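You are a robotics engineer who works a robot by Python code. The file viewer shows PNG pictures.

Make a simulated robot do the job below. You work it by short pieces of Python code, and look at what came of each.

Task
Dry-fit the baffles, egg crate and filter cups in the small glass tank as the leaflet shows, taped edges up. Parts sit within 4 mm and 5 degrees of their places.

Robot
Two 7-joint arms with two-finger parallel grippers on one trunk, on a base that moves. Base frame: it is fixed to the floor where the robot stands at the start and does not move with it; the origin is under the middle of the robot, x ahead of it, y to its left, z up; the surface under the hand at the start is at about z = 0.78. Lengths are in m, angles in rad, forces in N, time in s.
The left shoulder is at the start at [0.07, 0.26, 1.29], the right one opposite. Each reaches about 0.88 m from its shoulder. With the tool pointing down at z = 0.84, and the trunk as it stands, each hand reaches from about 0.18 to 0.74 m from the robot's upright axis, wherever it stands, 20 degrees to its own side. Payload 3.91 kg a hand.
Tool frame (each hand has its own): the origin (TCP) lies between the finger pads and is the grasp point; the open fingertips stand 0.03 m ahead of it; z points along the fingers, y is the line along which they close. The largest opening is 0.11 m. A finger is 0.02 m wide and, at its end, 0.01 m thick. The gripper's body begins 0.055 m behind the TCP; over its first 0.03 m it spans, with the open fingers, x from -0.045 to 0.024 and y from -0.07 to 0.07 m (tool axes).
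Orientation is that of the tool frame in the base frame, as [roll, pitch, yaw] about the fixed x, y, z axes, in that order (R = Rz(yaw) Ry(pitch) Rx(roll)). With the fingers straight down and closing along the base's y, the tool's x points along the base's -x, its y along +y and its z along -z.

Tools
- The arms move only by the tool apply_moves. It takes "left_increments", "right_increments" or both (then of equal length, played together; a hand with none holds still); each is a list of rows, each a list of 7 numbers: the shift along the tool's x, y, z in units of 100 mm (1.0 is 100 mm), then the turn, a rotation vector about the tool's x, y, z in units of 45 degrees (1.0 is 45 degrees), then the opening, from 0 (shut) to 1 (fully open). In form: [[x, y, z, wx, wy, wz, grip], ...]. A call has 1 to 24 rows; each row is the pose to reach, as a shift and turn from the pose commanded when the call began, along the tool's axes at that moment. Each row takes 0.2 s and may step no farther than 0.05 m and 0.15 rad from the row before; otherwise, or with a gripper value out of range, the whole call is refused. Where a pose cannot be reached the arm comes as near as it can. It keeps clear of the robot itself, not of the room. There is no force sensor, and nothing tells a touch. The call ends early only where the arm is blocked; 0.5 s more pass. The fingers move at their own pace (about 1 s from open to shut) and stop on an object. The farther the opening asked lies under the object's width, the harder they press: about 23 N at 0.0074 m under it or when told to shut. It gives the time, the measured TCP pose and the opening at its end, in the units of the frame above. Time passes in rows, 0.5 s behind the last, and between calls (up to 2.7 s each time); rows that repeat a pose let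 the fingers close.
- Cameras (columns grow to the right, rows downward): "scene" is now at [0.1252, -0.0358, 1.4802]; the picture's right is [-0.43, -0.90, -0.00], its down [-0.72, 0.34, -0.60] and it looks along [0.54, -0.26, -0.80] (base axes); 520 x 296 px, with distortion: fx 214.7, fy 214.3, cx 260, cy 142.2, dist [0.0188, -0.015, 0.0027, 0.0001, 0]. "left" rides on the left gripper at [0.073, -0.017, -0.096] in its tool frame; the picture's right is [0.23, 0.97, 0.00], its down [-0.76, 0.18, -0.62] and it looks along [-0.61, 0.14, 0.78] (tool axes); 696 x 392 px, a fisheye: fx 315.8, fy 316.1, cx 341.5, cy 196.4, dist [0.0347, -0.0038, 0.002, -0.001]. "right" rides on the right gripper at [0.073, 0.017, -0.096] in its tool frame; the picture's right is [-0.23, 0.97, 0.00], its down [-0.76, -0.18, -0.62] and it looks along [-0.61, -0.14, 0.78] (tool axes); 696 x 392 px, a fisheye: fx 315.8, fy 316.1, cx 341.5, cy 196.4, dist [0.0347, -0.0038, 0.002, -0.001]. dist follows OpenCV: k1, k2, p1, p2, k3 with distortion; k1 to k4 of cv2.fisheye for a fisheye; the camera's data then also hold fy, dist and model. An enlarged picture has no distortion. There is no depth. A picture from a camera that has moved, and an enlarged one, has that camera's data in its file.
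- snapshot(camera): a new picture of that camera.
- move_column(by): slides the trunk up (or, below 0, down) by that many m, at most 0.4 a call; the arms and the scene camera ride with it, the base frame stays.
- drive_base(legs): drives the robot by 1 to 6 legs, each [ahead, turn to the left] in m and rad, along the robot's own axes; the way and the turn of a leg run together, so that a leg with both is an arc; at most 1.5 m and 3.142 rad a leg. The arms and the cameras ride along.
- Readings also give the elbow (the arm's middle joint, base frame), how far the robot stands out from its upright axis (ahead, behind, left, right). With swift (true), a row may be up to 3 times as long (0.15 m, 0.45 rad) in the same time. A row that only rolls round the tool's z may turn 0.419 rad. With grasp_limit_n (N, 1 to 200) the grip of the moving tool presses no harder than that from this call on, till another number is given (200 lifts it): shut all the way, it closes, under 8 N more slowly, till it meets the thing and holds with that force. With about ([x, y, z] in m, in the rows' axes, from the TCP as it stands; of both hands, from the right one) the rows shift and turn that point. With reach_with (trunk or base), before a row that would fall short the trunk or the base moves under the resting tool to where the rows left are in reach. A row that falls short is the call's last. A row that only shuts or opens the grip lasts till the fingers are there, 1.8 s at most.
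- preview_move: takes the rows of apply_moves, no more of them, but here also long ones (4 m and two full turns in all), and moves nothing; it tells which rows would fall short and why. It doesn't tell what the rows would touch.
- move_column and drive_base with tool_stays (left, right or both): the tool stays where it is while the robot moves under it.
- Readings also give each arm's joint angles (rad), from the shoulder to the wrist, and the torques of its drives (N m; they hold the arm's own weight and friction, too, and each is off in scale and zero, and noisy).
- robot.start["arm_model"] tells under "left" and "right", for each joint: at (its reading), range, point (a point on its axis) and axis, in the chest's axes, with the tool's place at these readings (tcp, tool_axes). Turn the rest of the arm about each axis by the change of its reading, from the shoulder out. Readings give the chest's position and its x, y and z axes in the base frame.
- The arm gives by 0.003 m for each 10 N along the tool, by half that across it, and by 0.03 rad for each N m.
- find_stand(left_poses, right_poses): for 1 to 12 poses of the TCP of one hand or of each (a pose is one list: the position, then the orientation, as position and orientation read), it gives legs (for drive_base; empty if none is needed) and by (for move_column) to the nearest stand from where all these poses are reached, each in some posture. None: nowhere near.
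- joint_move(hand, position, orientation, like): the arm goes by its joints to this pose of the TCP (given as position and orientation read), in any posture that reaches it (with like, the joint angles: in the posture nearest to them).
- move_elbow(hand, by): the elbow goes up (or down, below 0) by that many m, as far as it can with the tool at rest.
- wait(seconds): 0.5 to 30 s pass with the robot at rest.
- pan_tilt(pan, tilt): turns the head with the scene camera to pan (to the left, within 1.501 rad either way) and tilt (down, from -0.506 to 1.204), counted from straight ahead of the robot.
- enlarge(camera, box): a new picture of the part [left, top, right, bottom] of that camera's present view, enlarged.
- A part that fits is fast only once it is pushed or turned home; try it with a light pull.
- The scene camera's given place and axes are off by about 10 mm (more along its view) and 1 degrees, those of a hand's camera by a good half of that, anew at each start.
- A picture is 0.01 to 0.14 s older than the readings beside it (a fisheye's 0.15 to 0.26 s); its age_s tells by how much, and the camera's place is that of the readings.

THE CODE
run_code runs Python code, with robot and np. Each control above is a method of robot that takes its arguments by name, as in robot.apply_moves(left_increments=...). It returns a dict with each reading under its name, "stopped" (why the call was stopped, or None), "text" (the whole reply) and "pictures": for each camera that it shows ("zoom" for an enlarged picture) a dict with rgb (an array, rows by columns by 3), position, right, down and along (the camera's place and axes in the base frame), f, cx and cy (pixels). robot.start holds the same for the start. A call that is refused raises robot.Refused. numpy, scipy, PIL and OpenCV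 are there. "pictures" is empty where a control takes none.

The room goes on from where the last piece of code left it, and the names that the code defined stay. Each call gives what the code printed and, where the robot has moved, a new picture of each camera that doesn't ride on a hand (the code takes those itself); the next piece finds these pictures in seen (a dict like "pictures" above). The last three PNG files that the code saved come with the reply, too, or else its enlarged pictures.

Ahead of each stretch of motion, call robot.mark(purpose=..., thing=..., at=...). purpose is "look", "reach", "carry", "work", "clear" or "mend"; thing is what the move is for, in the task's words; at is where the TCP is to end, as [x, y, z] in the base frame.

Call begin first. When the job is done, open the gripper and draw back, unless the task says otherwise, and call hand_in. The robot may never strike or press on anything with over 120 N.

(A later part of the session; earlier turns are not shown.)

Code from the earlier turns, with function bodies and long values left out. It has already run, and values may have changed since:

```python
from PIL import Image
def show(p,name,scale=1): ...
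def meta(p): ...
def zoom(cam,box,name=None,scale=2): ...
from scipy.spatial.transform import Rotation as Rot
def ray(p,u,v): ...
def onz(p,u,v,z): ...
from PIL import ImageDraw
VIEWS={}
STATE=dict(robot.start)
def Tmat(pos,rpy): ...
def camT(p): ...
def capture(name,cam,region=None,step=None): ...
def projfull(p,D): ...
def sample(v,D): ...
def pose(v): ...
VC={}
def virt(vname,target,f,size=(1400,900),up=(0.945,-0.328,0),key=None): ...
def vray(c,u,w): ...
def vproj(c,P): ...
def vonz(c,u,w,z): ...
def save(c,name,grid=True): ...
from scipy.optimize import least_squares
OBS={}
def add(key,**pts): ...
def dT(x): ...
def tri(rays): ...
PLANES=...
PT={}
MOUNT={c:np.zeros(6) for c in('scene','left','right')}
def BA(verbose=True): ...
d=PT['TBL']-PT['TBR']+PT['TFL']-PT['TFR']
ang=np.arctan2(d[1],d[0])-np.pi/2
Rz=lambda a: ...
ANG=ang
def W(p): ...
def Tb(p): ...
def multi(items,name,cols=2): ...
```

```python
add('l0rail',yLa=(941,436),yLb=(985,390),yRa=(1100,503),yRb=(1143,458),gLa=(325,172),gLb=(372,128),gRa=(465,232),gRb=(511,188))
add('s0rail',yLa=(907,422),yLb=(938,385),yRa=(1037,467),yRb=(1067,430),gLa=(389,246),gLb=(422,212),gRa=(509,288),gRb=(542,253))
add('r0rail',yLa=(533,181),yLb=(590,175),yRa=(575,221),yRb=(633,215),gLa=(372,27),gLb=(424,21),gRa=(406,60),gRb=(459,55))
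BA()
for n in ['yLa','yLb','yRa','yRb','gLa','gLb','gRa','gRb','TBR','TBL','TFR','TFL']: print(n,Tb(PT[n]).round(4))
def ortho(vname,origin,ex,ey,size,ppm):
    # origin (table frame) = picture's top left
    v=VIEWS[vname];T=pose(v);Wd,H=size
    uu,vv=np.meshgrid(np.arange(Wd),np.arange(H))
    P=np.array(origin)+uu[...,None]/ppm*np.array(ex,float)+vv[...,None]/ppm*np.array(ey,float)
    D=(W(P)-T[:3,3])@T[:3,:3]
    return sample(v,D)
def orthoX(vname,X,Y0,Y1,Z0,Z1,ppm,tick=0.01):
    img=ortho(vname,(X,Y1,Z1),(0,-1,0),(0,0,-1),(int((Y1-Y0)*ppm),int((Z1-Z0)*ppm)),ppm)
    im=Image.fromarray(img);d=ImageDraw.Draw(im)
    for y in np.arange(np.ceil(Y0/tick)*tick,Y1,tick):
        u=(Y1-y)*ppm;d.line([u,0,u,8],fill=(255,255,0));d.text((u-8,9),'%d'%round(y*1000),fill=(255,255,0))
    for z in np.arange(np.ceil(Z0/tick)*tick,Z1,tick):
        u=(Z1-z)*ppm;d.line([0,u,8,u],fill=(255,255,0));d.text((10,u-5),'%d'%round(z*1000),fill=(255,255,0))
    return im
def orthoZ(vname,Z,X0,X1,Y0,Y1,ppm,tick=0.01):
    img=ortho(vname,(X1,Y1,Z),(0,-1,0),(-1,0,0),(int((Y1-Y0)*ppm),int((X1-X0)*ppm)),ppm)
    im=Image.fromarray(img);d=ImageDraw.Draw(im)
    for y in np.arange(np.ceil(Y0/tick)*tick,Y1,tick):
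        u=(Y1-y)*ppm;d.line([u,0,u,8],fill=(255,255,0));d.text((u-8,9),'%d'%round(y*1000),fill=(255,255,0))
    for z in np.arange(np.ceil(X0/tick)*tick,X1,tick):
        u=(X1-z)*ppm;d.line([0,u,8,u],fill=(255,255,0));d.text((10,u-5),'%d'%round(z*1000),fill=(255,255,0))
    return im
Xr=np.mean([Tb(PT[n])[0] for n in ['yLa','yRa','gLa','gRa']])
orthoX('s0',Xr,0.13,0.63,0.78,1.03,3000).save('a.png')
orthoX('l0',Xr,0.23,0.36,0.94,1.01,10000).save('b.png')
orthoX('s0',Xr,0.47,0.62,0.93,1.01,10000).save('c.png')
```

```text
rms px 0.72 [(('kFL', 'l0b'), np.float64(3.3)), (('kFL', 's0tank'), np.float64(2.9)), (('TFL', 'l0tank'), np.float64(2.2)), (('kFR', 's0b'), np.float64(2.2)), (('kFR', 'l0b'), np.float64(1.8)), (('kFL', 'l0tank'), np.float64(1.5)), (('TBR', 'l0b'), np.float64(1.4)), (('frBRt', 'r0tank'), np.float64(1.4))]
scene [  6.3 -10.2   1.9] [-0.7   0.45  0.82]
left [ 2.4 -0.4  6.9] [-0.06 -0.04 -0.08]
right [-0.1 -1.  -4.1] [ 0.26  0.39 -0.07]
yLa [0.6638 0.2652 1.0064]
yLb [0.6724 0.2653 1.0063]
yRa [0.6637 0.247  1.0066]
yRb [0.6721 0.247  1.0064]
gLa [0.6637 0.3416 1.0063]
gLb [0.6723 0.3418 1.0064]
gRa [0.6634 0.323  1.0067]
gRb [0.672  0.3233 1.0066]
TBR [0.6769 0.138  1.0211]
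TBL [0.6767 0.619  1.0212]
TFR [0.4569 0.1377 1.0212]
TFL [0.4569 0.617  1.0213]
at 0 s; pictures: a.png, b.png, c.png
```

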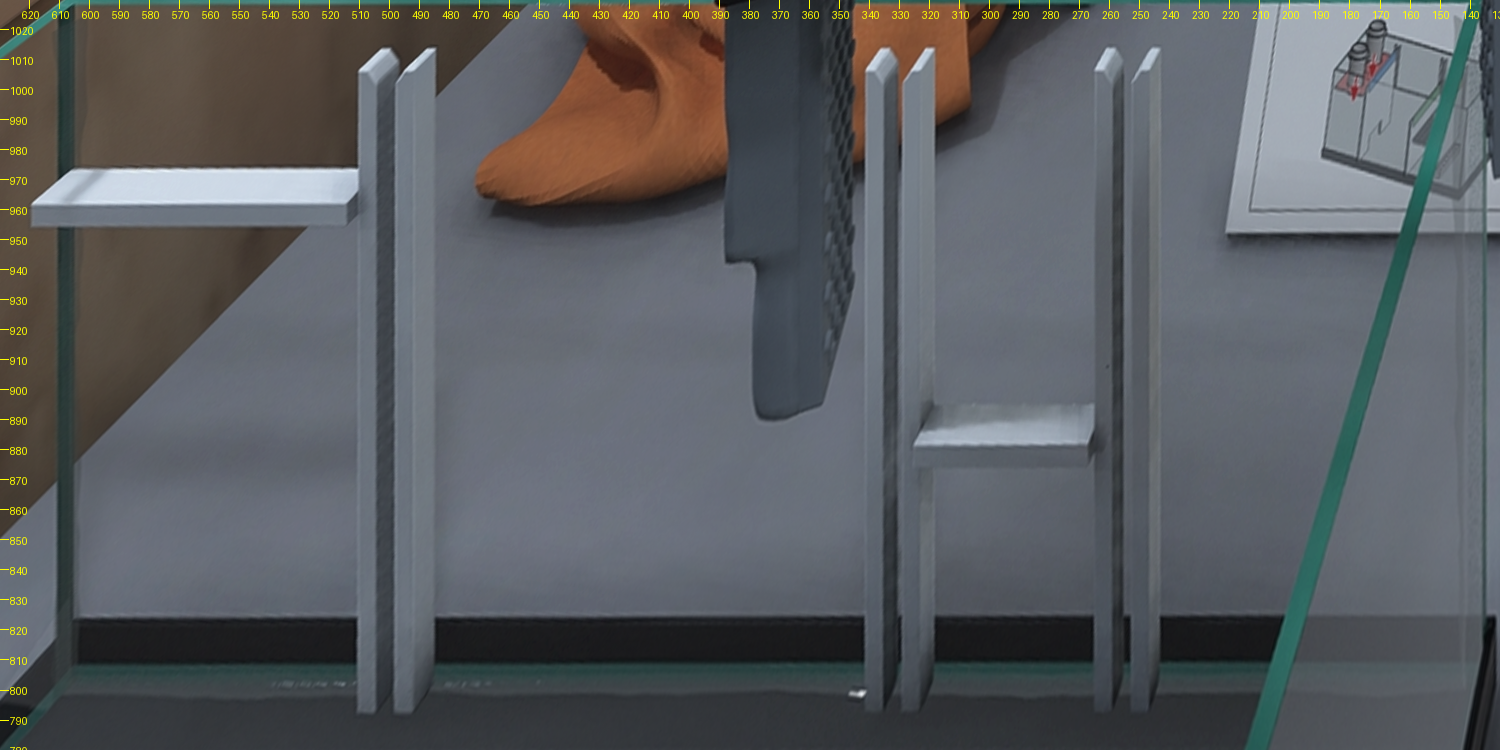

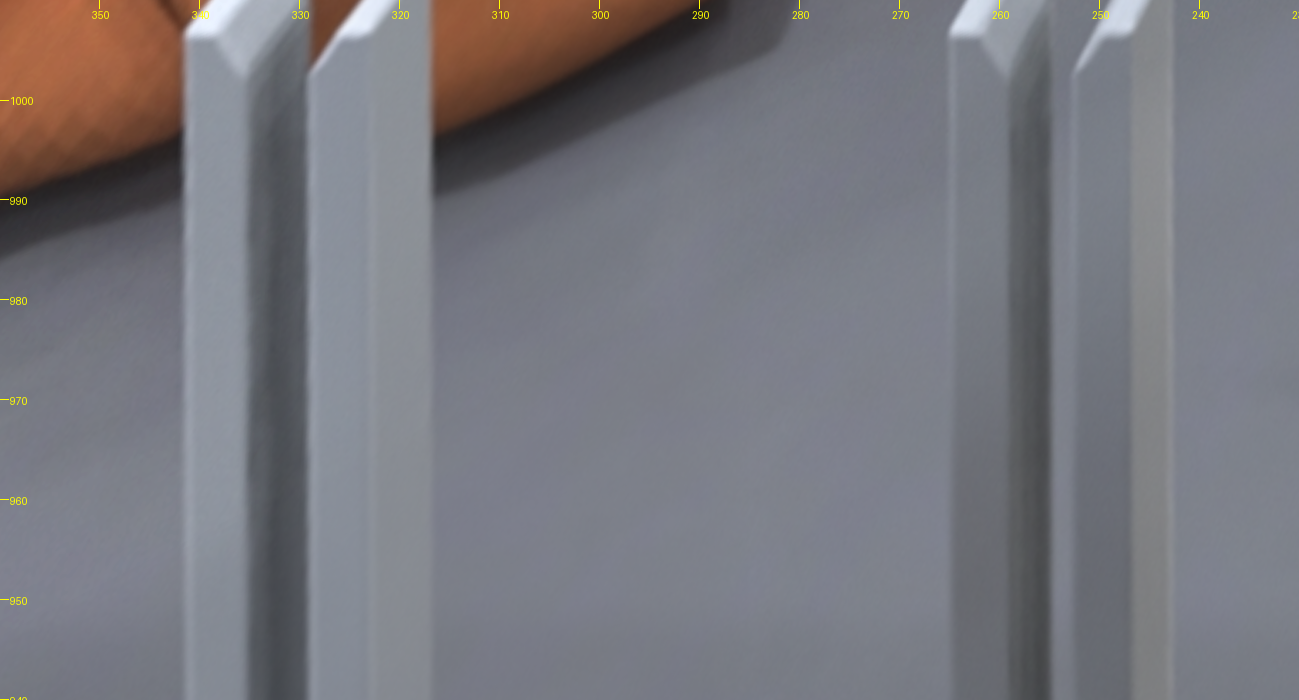

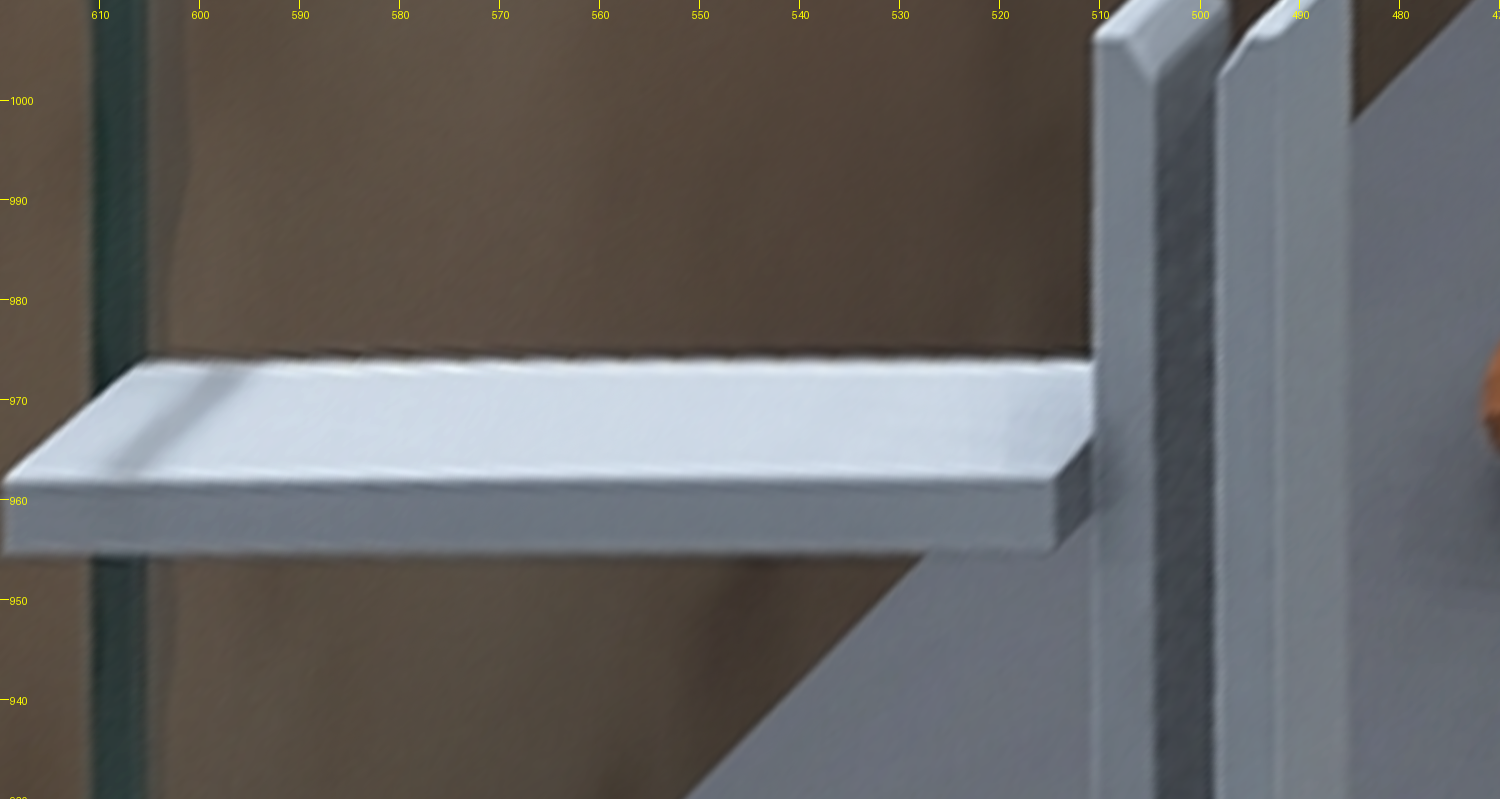

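```python
v=capture('s0h','scene',(60,0,520,110))
VIEWS['s0']['tiles']+=v['tiles']; del VIEWS['s0h']
save(virt('s0',(0.44,-0.025,1.32),900,(1200,1000),up=(0,0,1),key='s0lh'),'a.png')
save(virt('s0',(0.34,-0.52,1.26),2200,(1200,1000),up=(0,0,1),key='s0rh'),'b.png')
orthoZ('s0',0.7815,0.1,1.2,-0.7,0.8,1000,0.05).save('c.png')
```

```text
at 0 s; pictures: a.png, b.png, c.png
```

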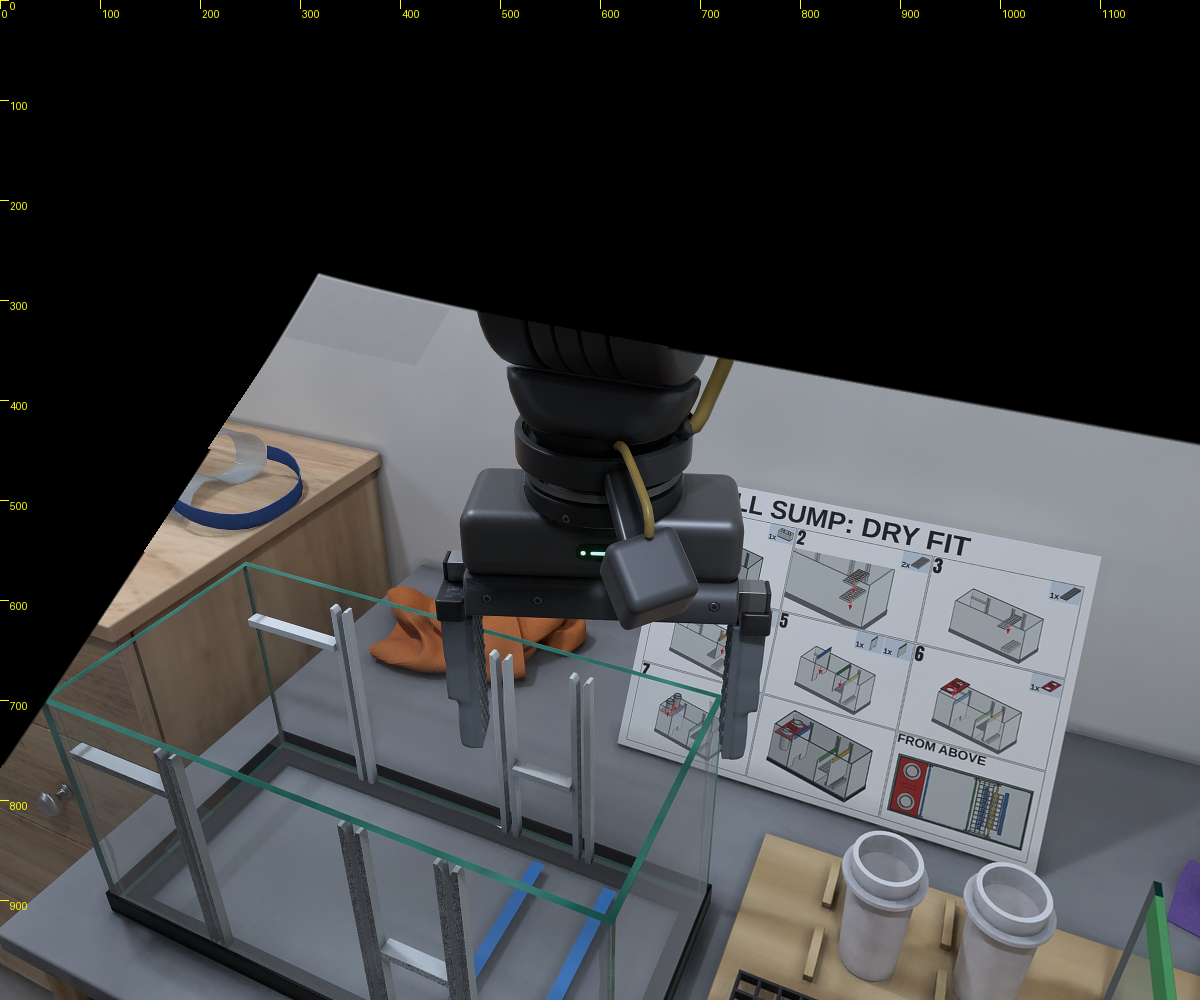

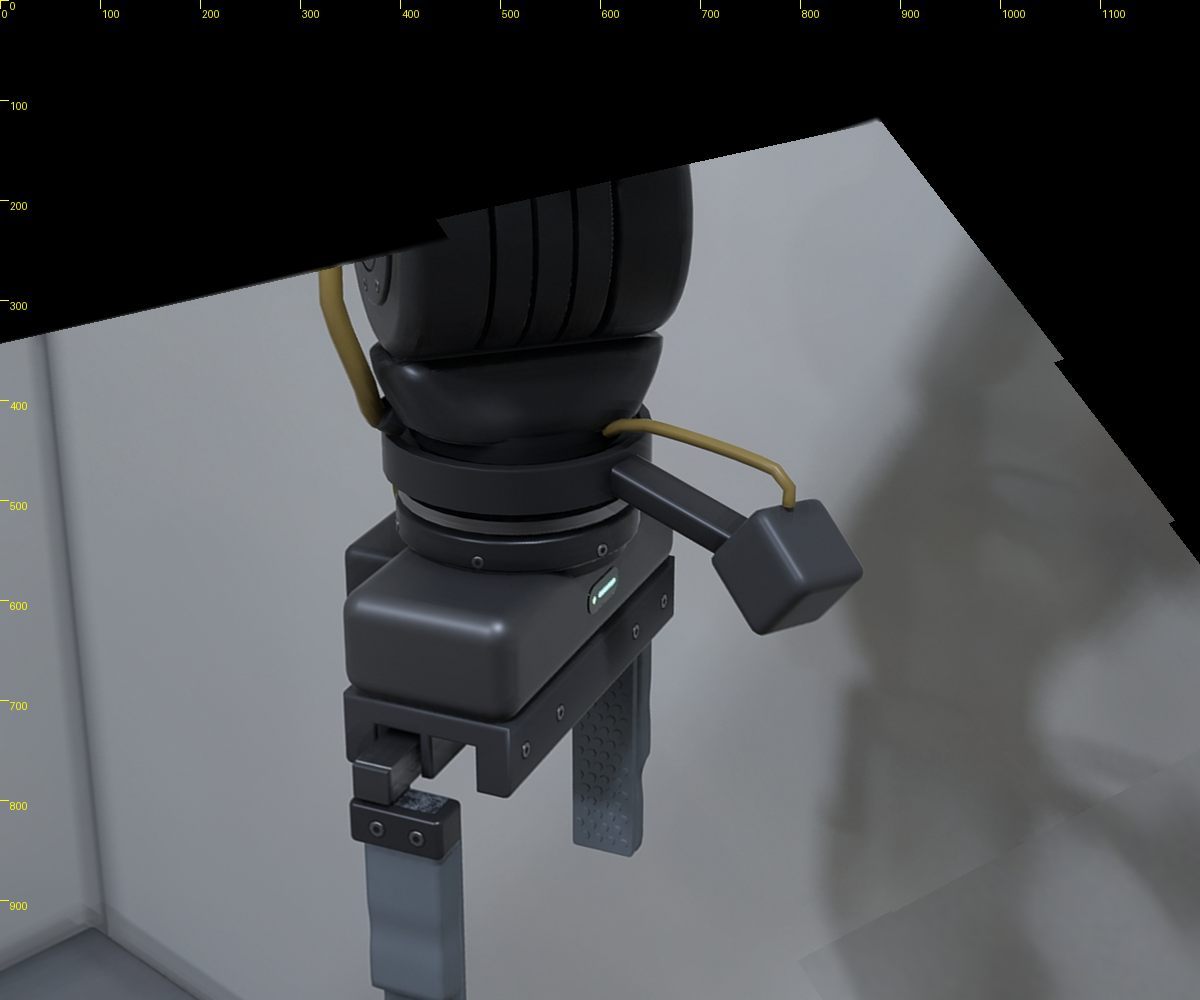

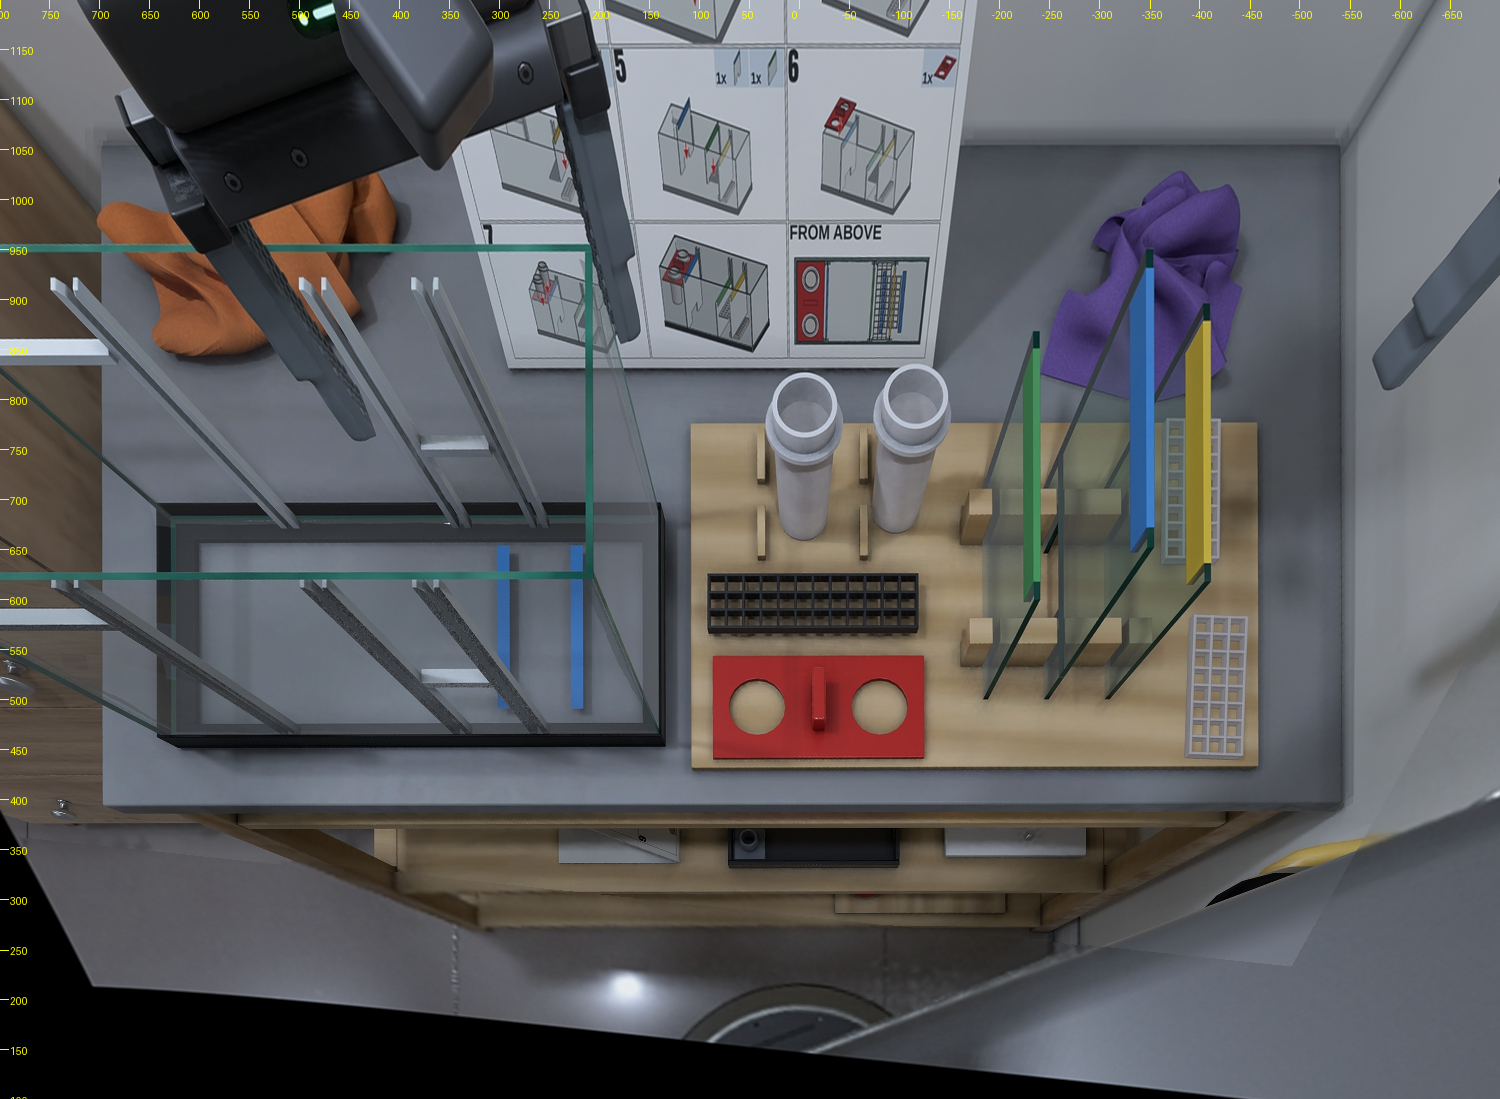

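```python
def toolT(st,h): return Tmat(st[h+'_position'],st[h+'_orientation'])
def draw(c,polys,name=None,col=(255,0,255)):
    im=Image.fromarray(c['img']);d=ImageDraw.Draw(im)
    for P in polys:
        q=vproj(c,P)
        if len(q)==1: u,w=q[0];d.ellipse([u-2,w-2,u+2,w+2],outline=col)
        else: d.line([tuple(a) for a in q],fill=col)
    if name: save(np.array(im),name)
    return np.array(im)
def box(T,lo,hi):
    c=[[x,y,z] for x in(lo[0],hi[0]) for y in(lo[1],hi[1]) for z in(lo[2],hi[2])];c=np.array(c)@T[:3,:3].T+T[:3,3]
    return [c[[i,j]] for i in range(8) for j in range(i) if bin(i^j).count('1')==1]
def ap(T,P): return np.asarray(P,float)@T[:3,:3].T+T[:3,3]
outs=[]
for h,vn,f,tg in(('left','l0',2000,(0.44,-0.025,1.27)),('right','r0',3000,(0.34,-0.52,1.21))):
    c=virt('s0',tg,f,(1000,1100),up=(0,0,1),key='s0'+h)
    T=toolT(STATE,h);Tc=pose(VIEWS[vn])
    polys=box(T,(-.01,.055,-.0),(.01,.065,.03))+box(T,(-.01,-.065,-.0),(.01,-.055,.03))+box(T,(-.045,-.07,-.085),(.024,.07,-.055))+box(Tc,(-.014,-.014,-.028),(.014,.014,0))
    draw(c,polys,h+'.png')
multi([virt('s0',W((0.68,-0.04,0.85)),4000,(1000,800),up=(0,0,1),key='s0cup'),virt('l0',W((0.68,-0.04,0.85)),3000,(1000,800),up=(0,0,1),key='l0cup')],'c.png')
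```

```text
at 0 s; pictures: left.png, right.png, c.png
```

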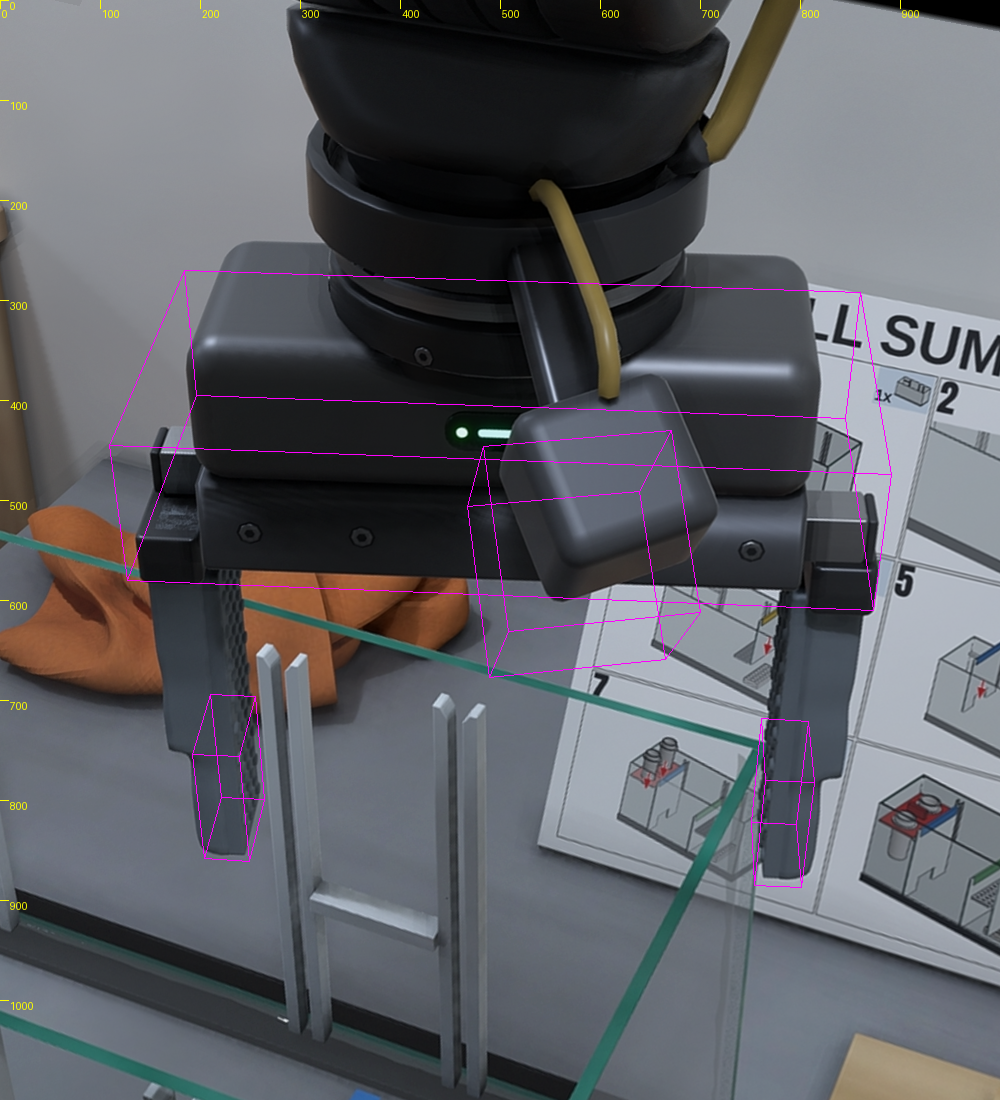

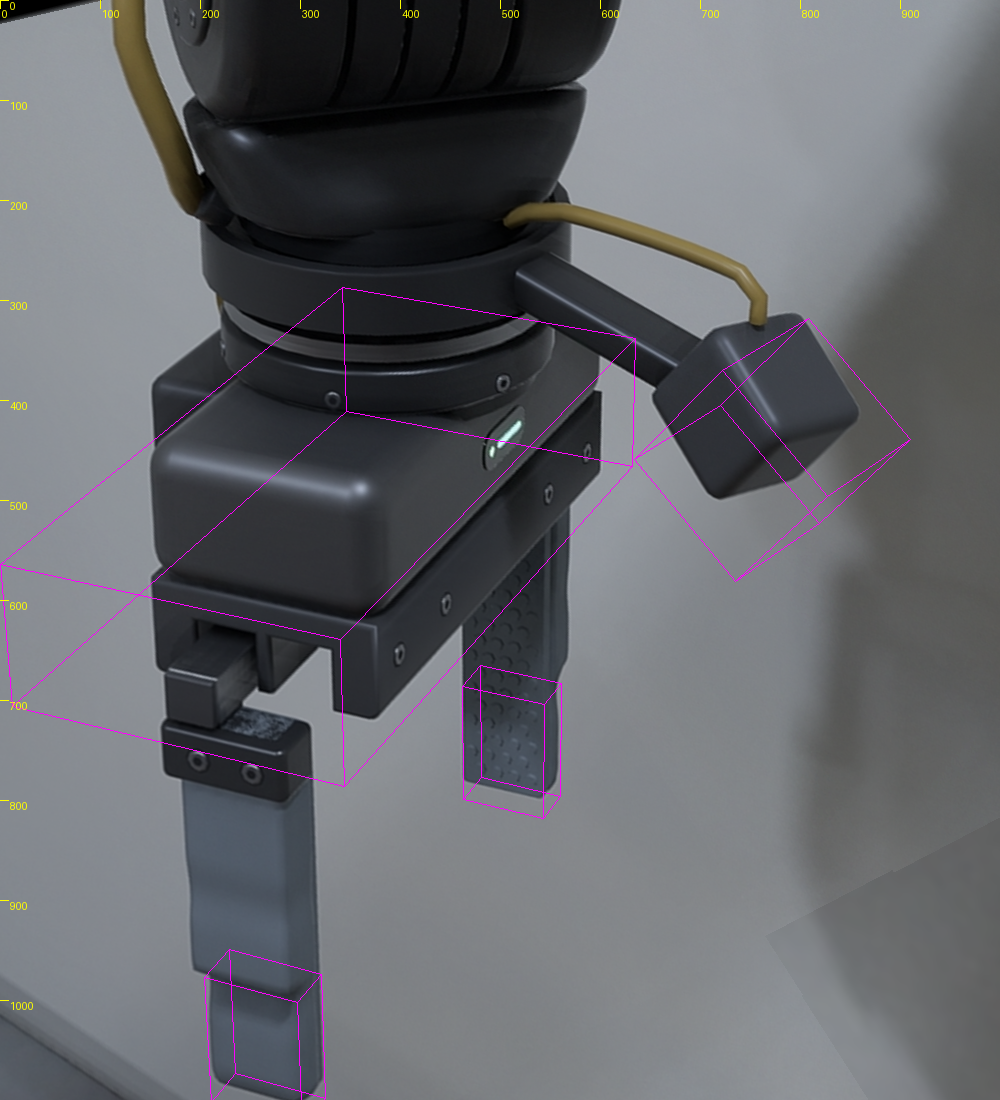

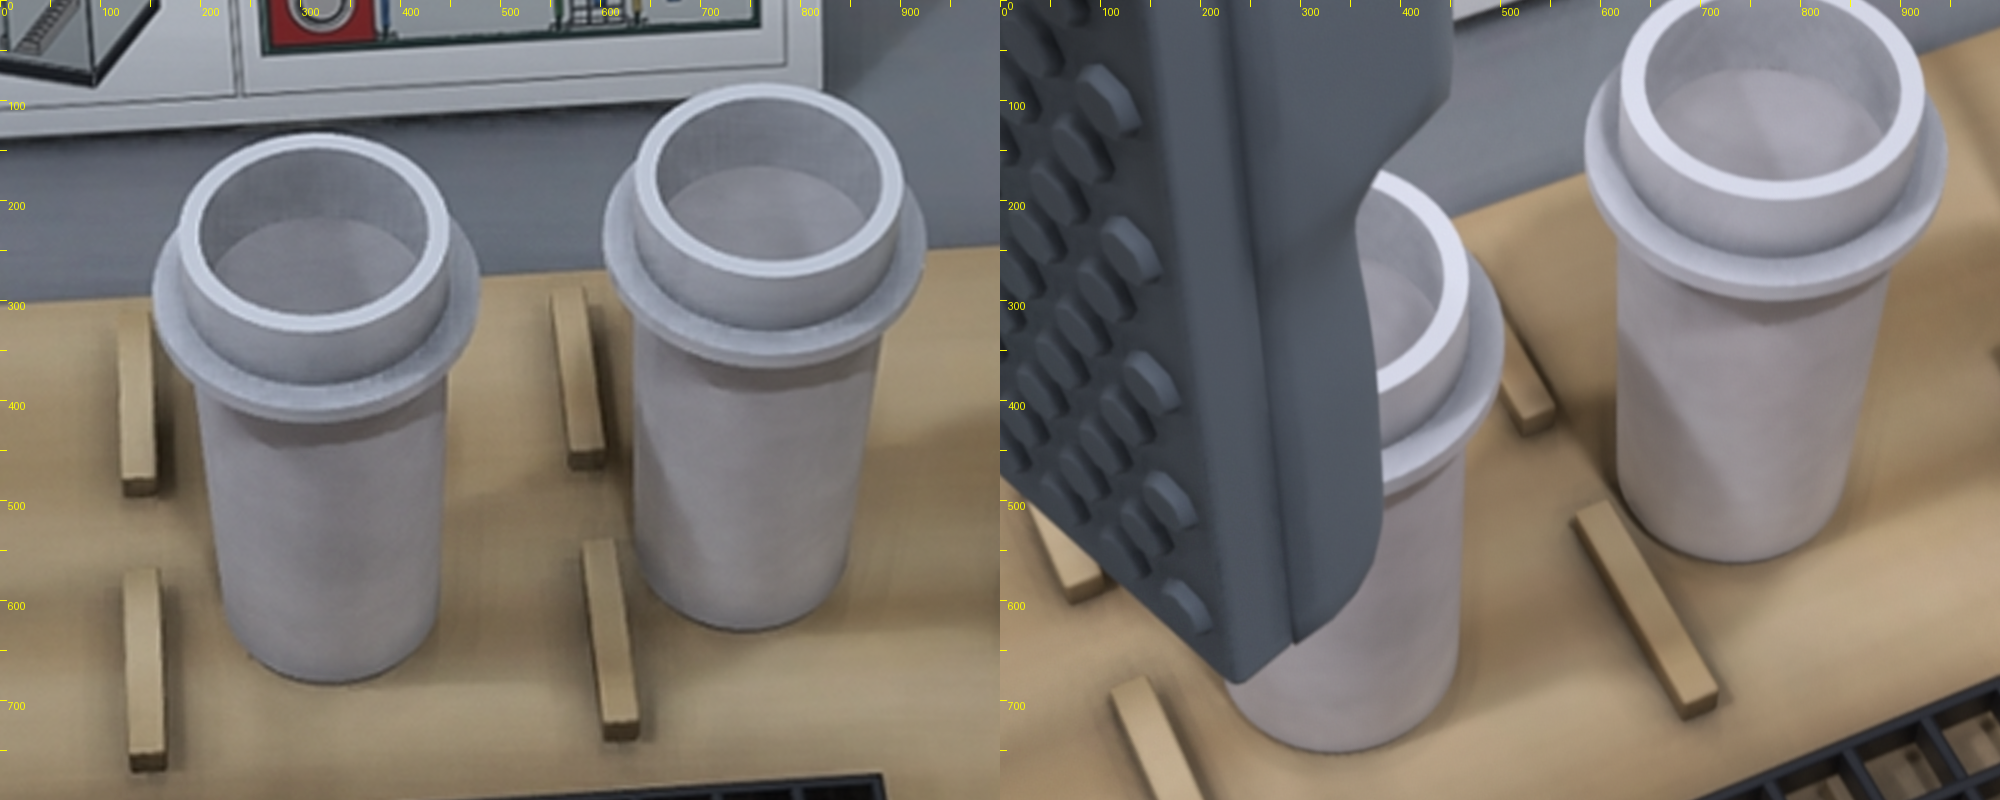

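```python
def circ(c,r,n=720):
    a=np.linspace(0,2*np.pi,n);return np.stack([c[0]+r*np.cos(a),c[1]+r*np.sin(a),np.full(n,c[2])],-1)
def cres(key,c,r,pts):
    q=vproj(VC[key],W(circ(c,r)));out=[]
    for p in pts:
        i=np.argmin(((q-p)**2).sum(1));t=q[(i+1)%719]-q[(i-1)%719];t/=np.linalg.norm(t);out.append(t[0]*(p[1]-q[i,1])-t[1]*(p[0]-q[i,0]))
    return out
def f(x):
    c1,c2=x[0:2],x[2:4];zt,rt,zf,rf,rb=x[4:]
    zb=0.7896
    return np.array(cres('s0cup',[*c1,zt],rt,[(180,232),(450,230),(318,132),(312,332)])+cres('s0cup',[*c2,zt],rt,[(635,176),(904,182),(770,83),(768,278)])+cres('l0cup',[*c2,zt],rt,[(620,78),(924,88),(775,199)])+cres('l0cup',[*c1,zt],rt,[(468,275)])
     +cres('s0cup',[*c1,zf],rf,[(153,290),(481,285),(315,409)])+cres('s0cup',[*c2,zf],rf,[(603,235),(927,240),(767,354)])+cres('l0cup',[*c2,zf],rf,[(584,142),(948,150),(768,286)])
     +cres('s0cup',[*c1,zb],rb,[(328,683),(222,600),(440,595)])+cres('s0cup',[*c2,zb],rb,[(742,631)])+cres('l0cup',[*c2,zb],rb,[(735,563)])+cres('l0cup',[*c1,zb],rb,[(338,752)]))
s=least_squares(f,[0.68,0,0.68,-0.09,0.89,0.026,0.87,0.032,0.025],x_scale=0.001);print(s.x.round(4),np.abs(s.fun).max())
CUP=s.x.copy()
orthoZ('s0',0.794,0.42,0.63,-0.14,0.11,6000).save('a.png')
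multi([virt('s0',W((0.487,-0.018,0.81)),5000,(660,700),up=(0,0,1),key='s0han'),virt('l0',W((0.487,-0.018,0.81)),4000,(660,700),up=(0.94,-.35,0),key='l0han'),virt('r0',W((0.487,-0.018,0.81)),4500,(660,700),up=(0,0,1),key='r0han')],'b.png',3)
```

```text
[ 0.6776 -0.0031  0.6844 -0.0945  0.9079  0.0268  0.892   0.0328  0.0235] 4.134180675604045
at 0 s; pictures: a.png, b.png
```

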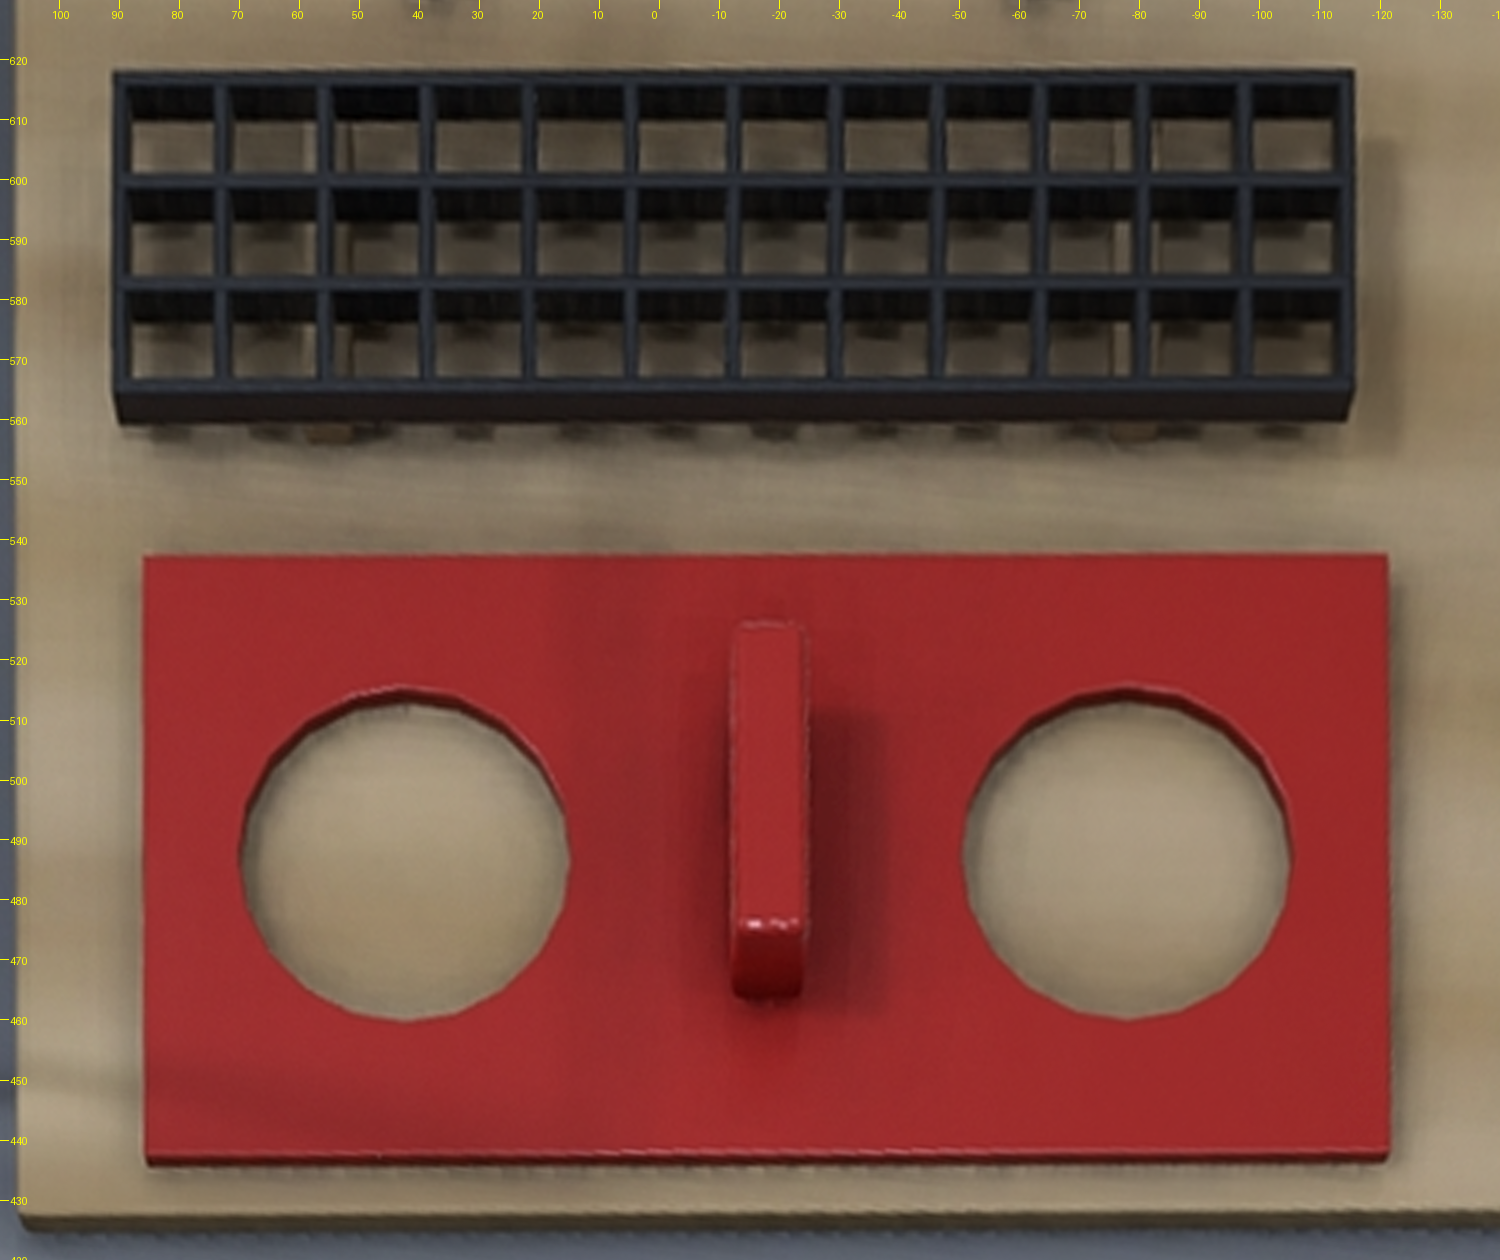

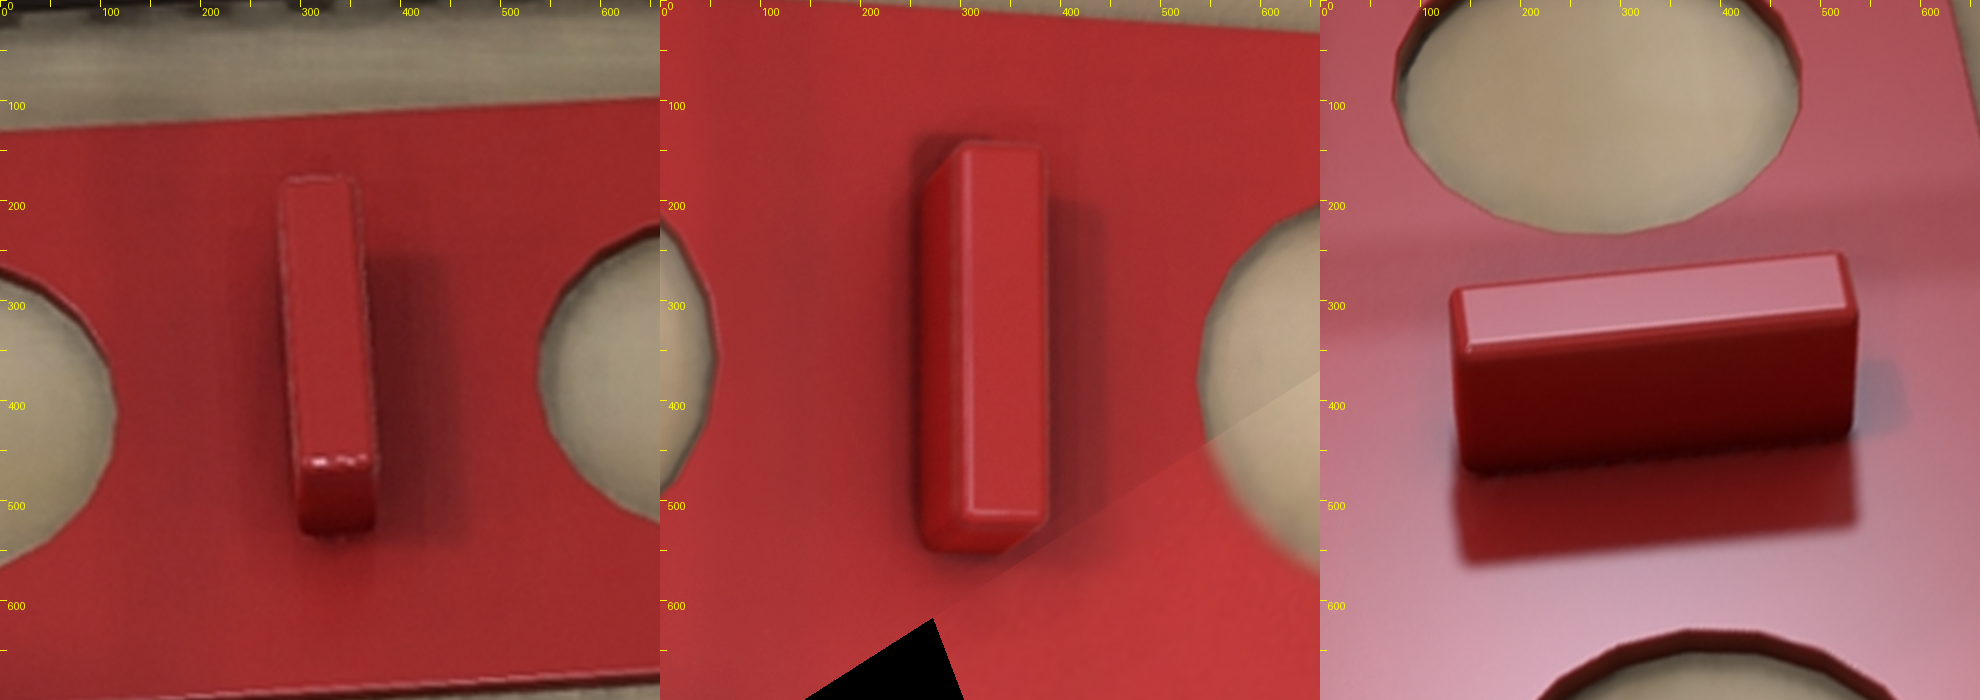

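```python
AM=robot.start['arm_model']
def rotax(a,t):
    K=np.array([[0,-a[2],a[1]],[a[2],0,-a[0]],[-a[1],a[0],0]]);return np.eye(3)+np.sin(t)*K+(1-np.cos(t))*K@K
for h in AM:
    m=AM[h];m['A']=np.array(m['axis']);m['A']/=np.linalg.norm(m['A'],axis=1)[:,None];m['P']=np.array(m['point']);m['R']=np.array(m['range'])
def fk(h,q):
    m=AM[h];R=np.eye(3);t=np.zeros(3);pts=[];ax=[]
    for i in range(7):
        pts.append(R@m['P'][i]+t);ax.append(R@m['A'][i])
        Ri=rotax(m['A'][i],q[i]-m['at'][i]);t=R@(m['P'][i]-Ri@m['P'][i])+t;R=R@Ri
    T=np.eye(4);T[:3,:3]=R@np.array(m['tool_axes']).T;T[:3,3]=R@np.array(m['tcp'])+t
    return T,np.array(pts),np.array(ax)
def ik(h,Tg,q0,iters=60,w=None):
    q=np.array(q0,float);Rg=AM[h]['R']
    for it in range(iters):
        T,P,A=fk(h,q)
        e=np.r_[Tg[:3,3]-T[:3,3],0.3*Rot.from_matrix(Tg[:3,:3]@T[:3,:3].T).as_rotvec()]
        if np.linalg.norm(e)<1e-4: return q,True
        J=np.vstack([np.cross(A,T[:3,3]-P).T,0.3*A.T])
        free=np.ones(7,bool)
        for k in range(3):
            Jf=J*free;dq=Jf.T@np.linalg.solve(Jf@Jf.T+1e-4*np.eye(6),e)
            bad=((q+dq<Rg[:,0]+0.02)&(dq<0))|((q+dq>Rg[:,1]-0.02)&(dq>0))
            if not (bad&free).any(): break
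            free&=~bad
        dq*=min(1,0.3/np.abs(dq).max()) if np.abs(dq).max()>0 else 0
        q=np.clip(q+dq,Rg[:,0]+0.02,Rg[:,1]-0.02)
    return q,False
def chestT(bx,by,hd,z):
    T=np.eye(4);T[:3,:3]=Rz(hd);T[:3,3]=[bx,by,z];return T
def down(p,psi):
    # fingers down; psi = direction of the tool's x (the camera's side)
    T=np.eye(4);T[:3,:3]=Rz(psi)@np.diag([1.,-1,-1]);T[:3,3]=p;return T
def family(h,Tg,n=60,seed=0):
    rng=np.random.default_rng(seed);Rg=AM[h]['R'];out=[]
    for i in range(n):
        q,ok=ik(h,Tg,rng.uniform(Rg[:,0],Rg[:,1]))
        if ok: out.append(q)
    return out
np.set_printoptions(precision=4,suppress=True,linewidth=170)
print(fk('right',AM['right']['at'])[1], fk('right',np.zeros(7))[1],fk('right',np.zeros(7))[2],fk('right',np.zeros(7))[0])
C=chestT(0.06,0.17,np.radians(20),1.29)
for nm,T in dict(tankA=down((0.54,0.256,0.823),0),tankB=down((0.594,0.256,0.823),np.pi),w2A=down((0.67,-0.383,0.821),0),w2B=down((0.725,-0.383,0.821),np.pi),w1A=down((0.48,-0.408,0.821),0),w1B=down((0.533,-0.408,0.821),np.pi)).items():
    fam=family('right',np.linalg.inv(C)@T,30);print(nm,len(fam))
    rows=[]
    for q in fam:
        P=ap(C,fk('right',q)[1]);d=P[3]-P[5];rows.append((np.degrees(np.arccos(d[2]/np.linalg.norm(d))),q,P[3]))
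    for r in sorted(rows,key=lambda r:r[0])[::3]: print('  ',round(r[0]),r[1].round(2),r[2].round(2))
```

```text
[[ 0.0698 -0.1875  0.0001]
 [ 0.0698 -0.2598  0.0001]
 [ 0.0855 -0.3423  0.0766]
 [ 0.1514 -0.5382  0.2451]
 [ 0.3408 -0.4947  0.1145]
 [ 0.3621 -0.5186  0.0439]
 [ 0.3621 -0.5186 -0.0111]] [[ 0.0698 -0.1875  0.0001]
 [ 0.0698 -0.2598  0.0001]
 [ 0.0698 -0.2598 -0.1135]
 [ 0.1009 -0.2599 -0.3783]
 [ 0.0699 -0.2599 -0.6104]
 [ 0.07   -0.26   -0.6879]
 [ 0.07   -0.26   -0.7429]] [[ 0.     -1.      0.0002]
 [-1.      0.0001 -0.0001]
 [ 0.0001 -0.0002 -1.    ]
 [-0.0001 -1.      0.0002]
 [-1.      0.0001 -0.0002]
 [-0.0001 -1.      0.0002]
 [ 0.0001 -0.0002 -1.    ]] [[-1.      0.0001  0.0001  0.0701]
 [ 0.0001  1.     -0.0002 -0.26  ]
 [-0.0001 -0.0002 -1.     -0.8779]
 [ 0.      0.      0.      1.    ]]
tankA 3
   40 [ 1.47  0.08 -2.21  1.53 -0.92 -0.08  0.23] [0.57 0.07 1.23]
tankB 1
   100 [ 0.4  -0.18 -0.15  1.42 -0.37 -1.86  0.92] [0.35 0.08 0.96]
w2A 6
   44 [ 1.24  1.17 -2.06  0.89 -0.83  0.36 -1.33] [ 0.48 -0.31  1.22]
   76 [ 0.73  0.58  0.85  0.61  1.25 -1.32  1.28] [ 0.5  -0.19  1.08]
w2B 7
   60 [ 1.12  0.86 -2.25  0.26 -0.78  0.81  1.79] [ 0.52 -0.23  1.16]
   64 [ 0.92  0.7   0.8   0.2   0.79 -1.14 -1.37] [ 0.52 -0.21  1.14]
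   81 [ 0.59  0.64  0.73  0.68  0.01 -1.51 -0.58] [ 0.47 -0.21  1.06]
w1A 4
   13 [-0.99  1.84 -0.45  1.6  -0.11  0.11 -0.99] [ 0.42 -0.37  1.31]
   31 [ 1.58  1.67 -2.45  1.56 -0.7   0.01 -1.33] [ 0.33 -0.41  1.27]
w1B 3
   34 [ 0.68  1.54 -1.52  1.41 -0.73  0.1   1.83] [ 0.37 -0.4   1.26]
at 0 s; pictures: none, as the robot has not moved
```

```python
r=robot.preview_move(right_increments=[[-0.5,0.5,0,0,0,0,1],[-1.0,1.5,0.5,0,0,0,1]])
print(r)
r=robot.preview_move(right_increments=[[-0.5,0.5,0,0,0,0,1],[-2.0,9,0.5,0,0,0,1]])
print(r)
def Wt(T):
    M=np.eye(4);M[:3,:3]=Rz(ANG);return M@T
def p6(T): return [*T[:3,3].round(4).tolist(),*Rot.from_matrix(T[:3,:3]).as_euler('xyz').round(4).tolist()]
KEY=dict(w1=down((0.481,-0.408,0.821),0),w2=down((0.673,-0.383,0.821),0),tank=down((0.542,0.256,0.823),0),tankup=down((0.542,0.256,1.08),0),
 blk=down((0.583,-0.037,0.825),np.pi/2),blkp=down((0.542,0.294,0.917),0),ye=down((0.6,-0.303,0.96),0),yeup=down((0.567,0.256,1.21),0),blup=down((0.567,0.501,1.245),0),bl=down((0.567,0.501,1.0),0),red=down((0.487,-0.018,0.827),0),redp=down((0.567,0.562,1.003),np.pi/2))
print(robot.find_stand(right_poses=[p6(Wt(T)) for T in KEY.values()]))
import inspect
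print([m for m in dir(robot) if not m.startswith('_')])
```

```text
{'stopped': None, 'text': 'every row is in reach', 'every row is in reach': '', 'pictures': {}}
{'stopped': None, 'text': 'right hand would fall short: row 2 (row 2: joint 1, 5, 7 at its end (1 is at the shoulder); short by 0.642 m and 0.0 rad; no clear posture reaches the last pose from here; with reach_with the robot looks for a place from which the rows are in reach)', 'right hand would fall short': 'row 2 (row 2: joint 1, 5, 7 at its end (1 is at the shoulder); short by 0.642 m and 0.0 rad; no clear posture reaches the last pose from here; with reach_with the robot looks for a place from which the rows are in reach)', 'pictures': {}}
{'stopped': None, 'text': 'legs: [[0.075, 0.0], [0.0, 1.047]]\nby: 0.0', 'legs': [[0.075, 0.0], [0.0, 1.047]], 'by': 0.0, 'pictures': {}}
['Refused', 'start']
at 0 s; pictures: scene
```

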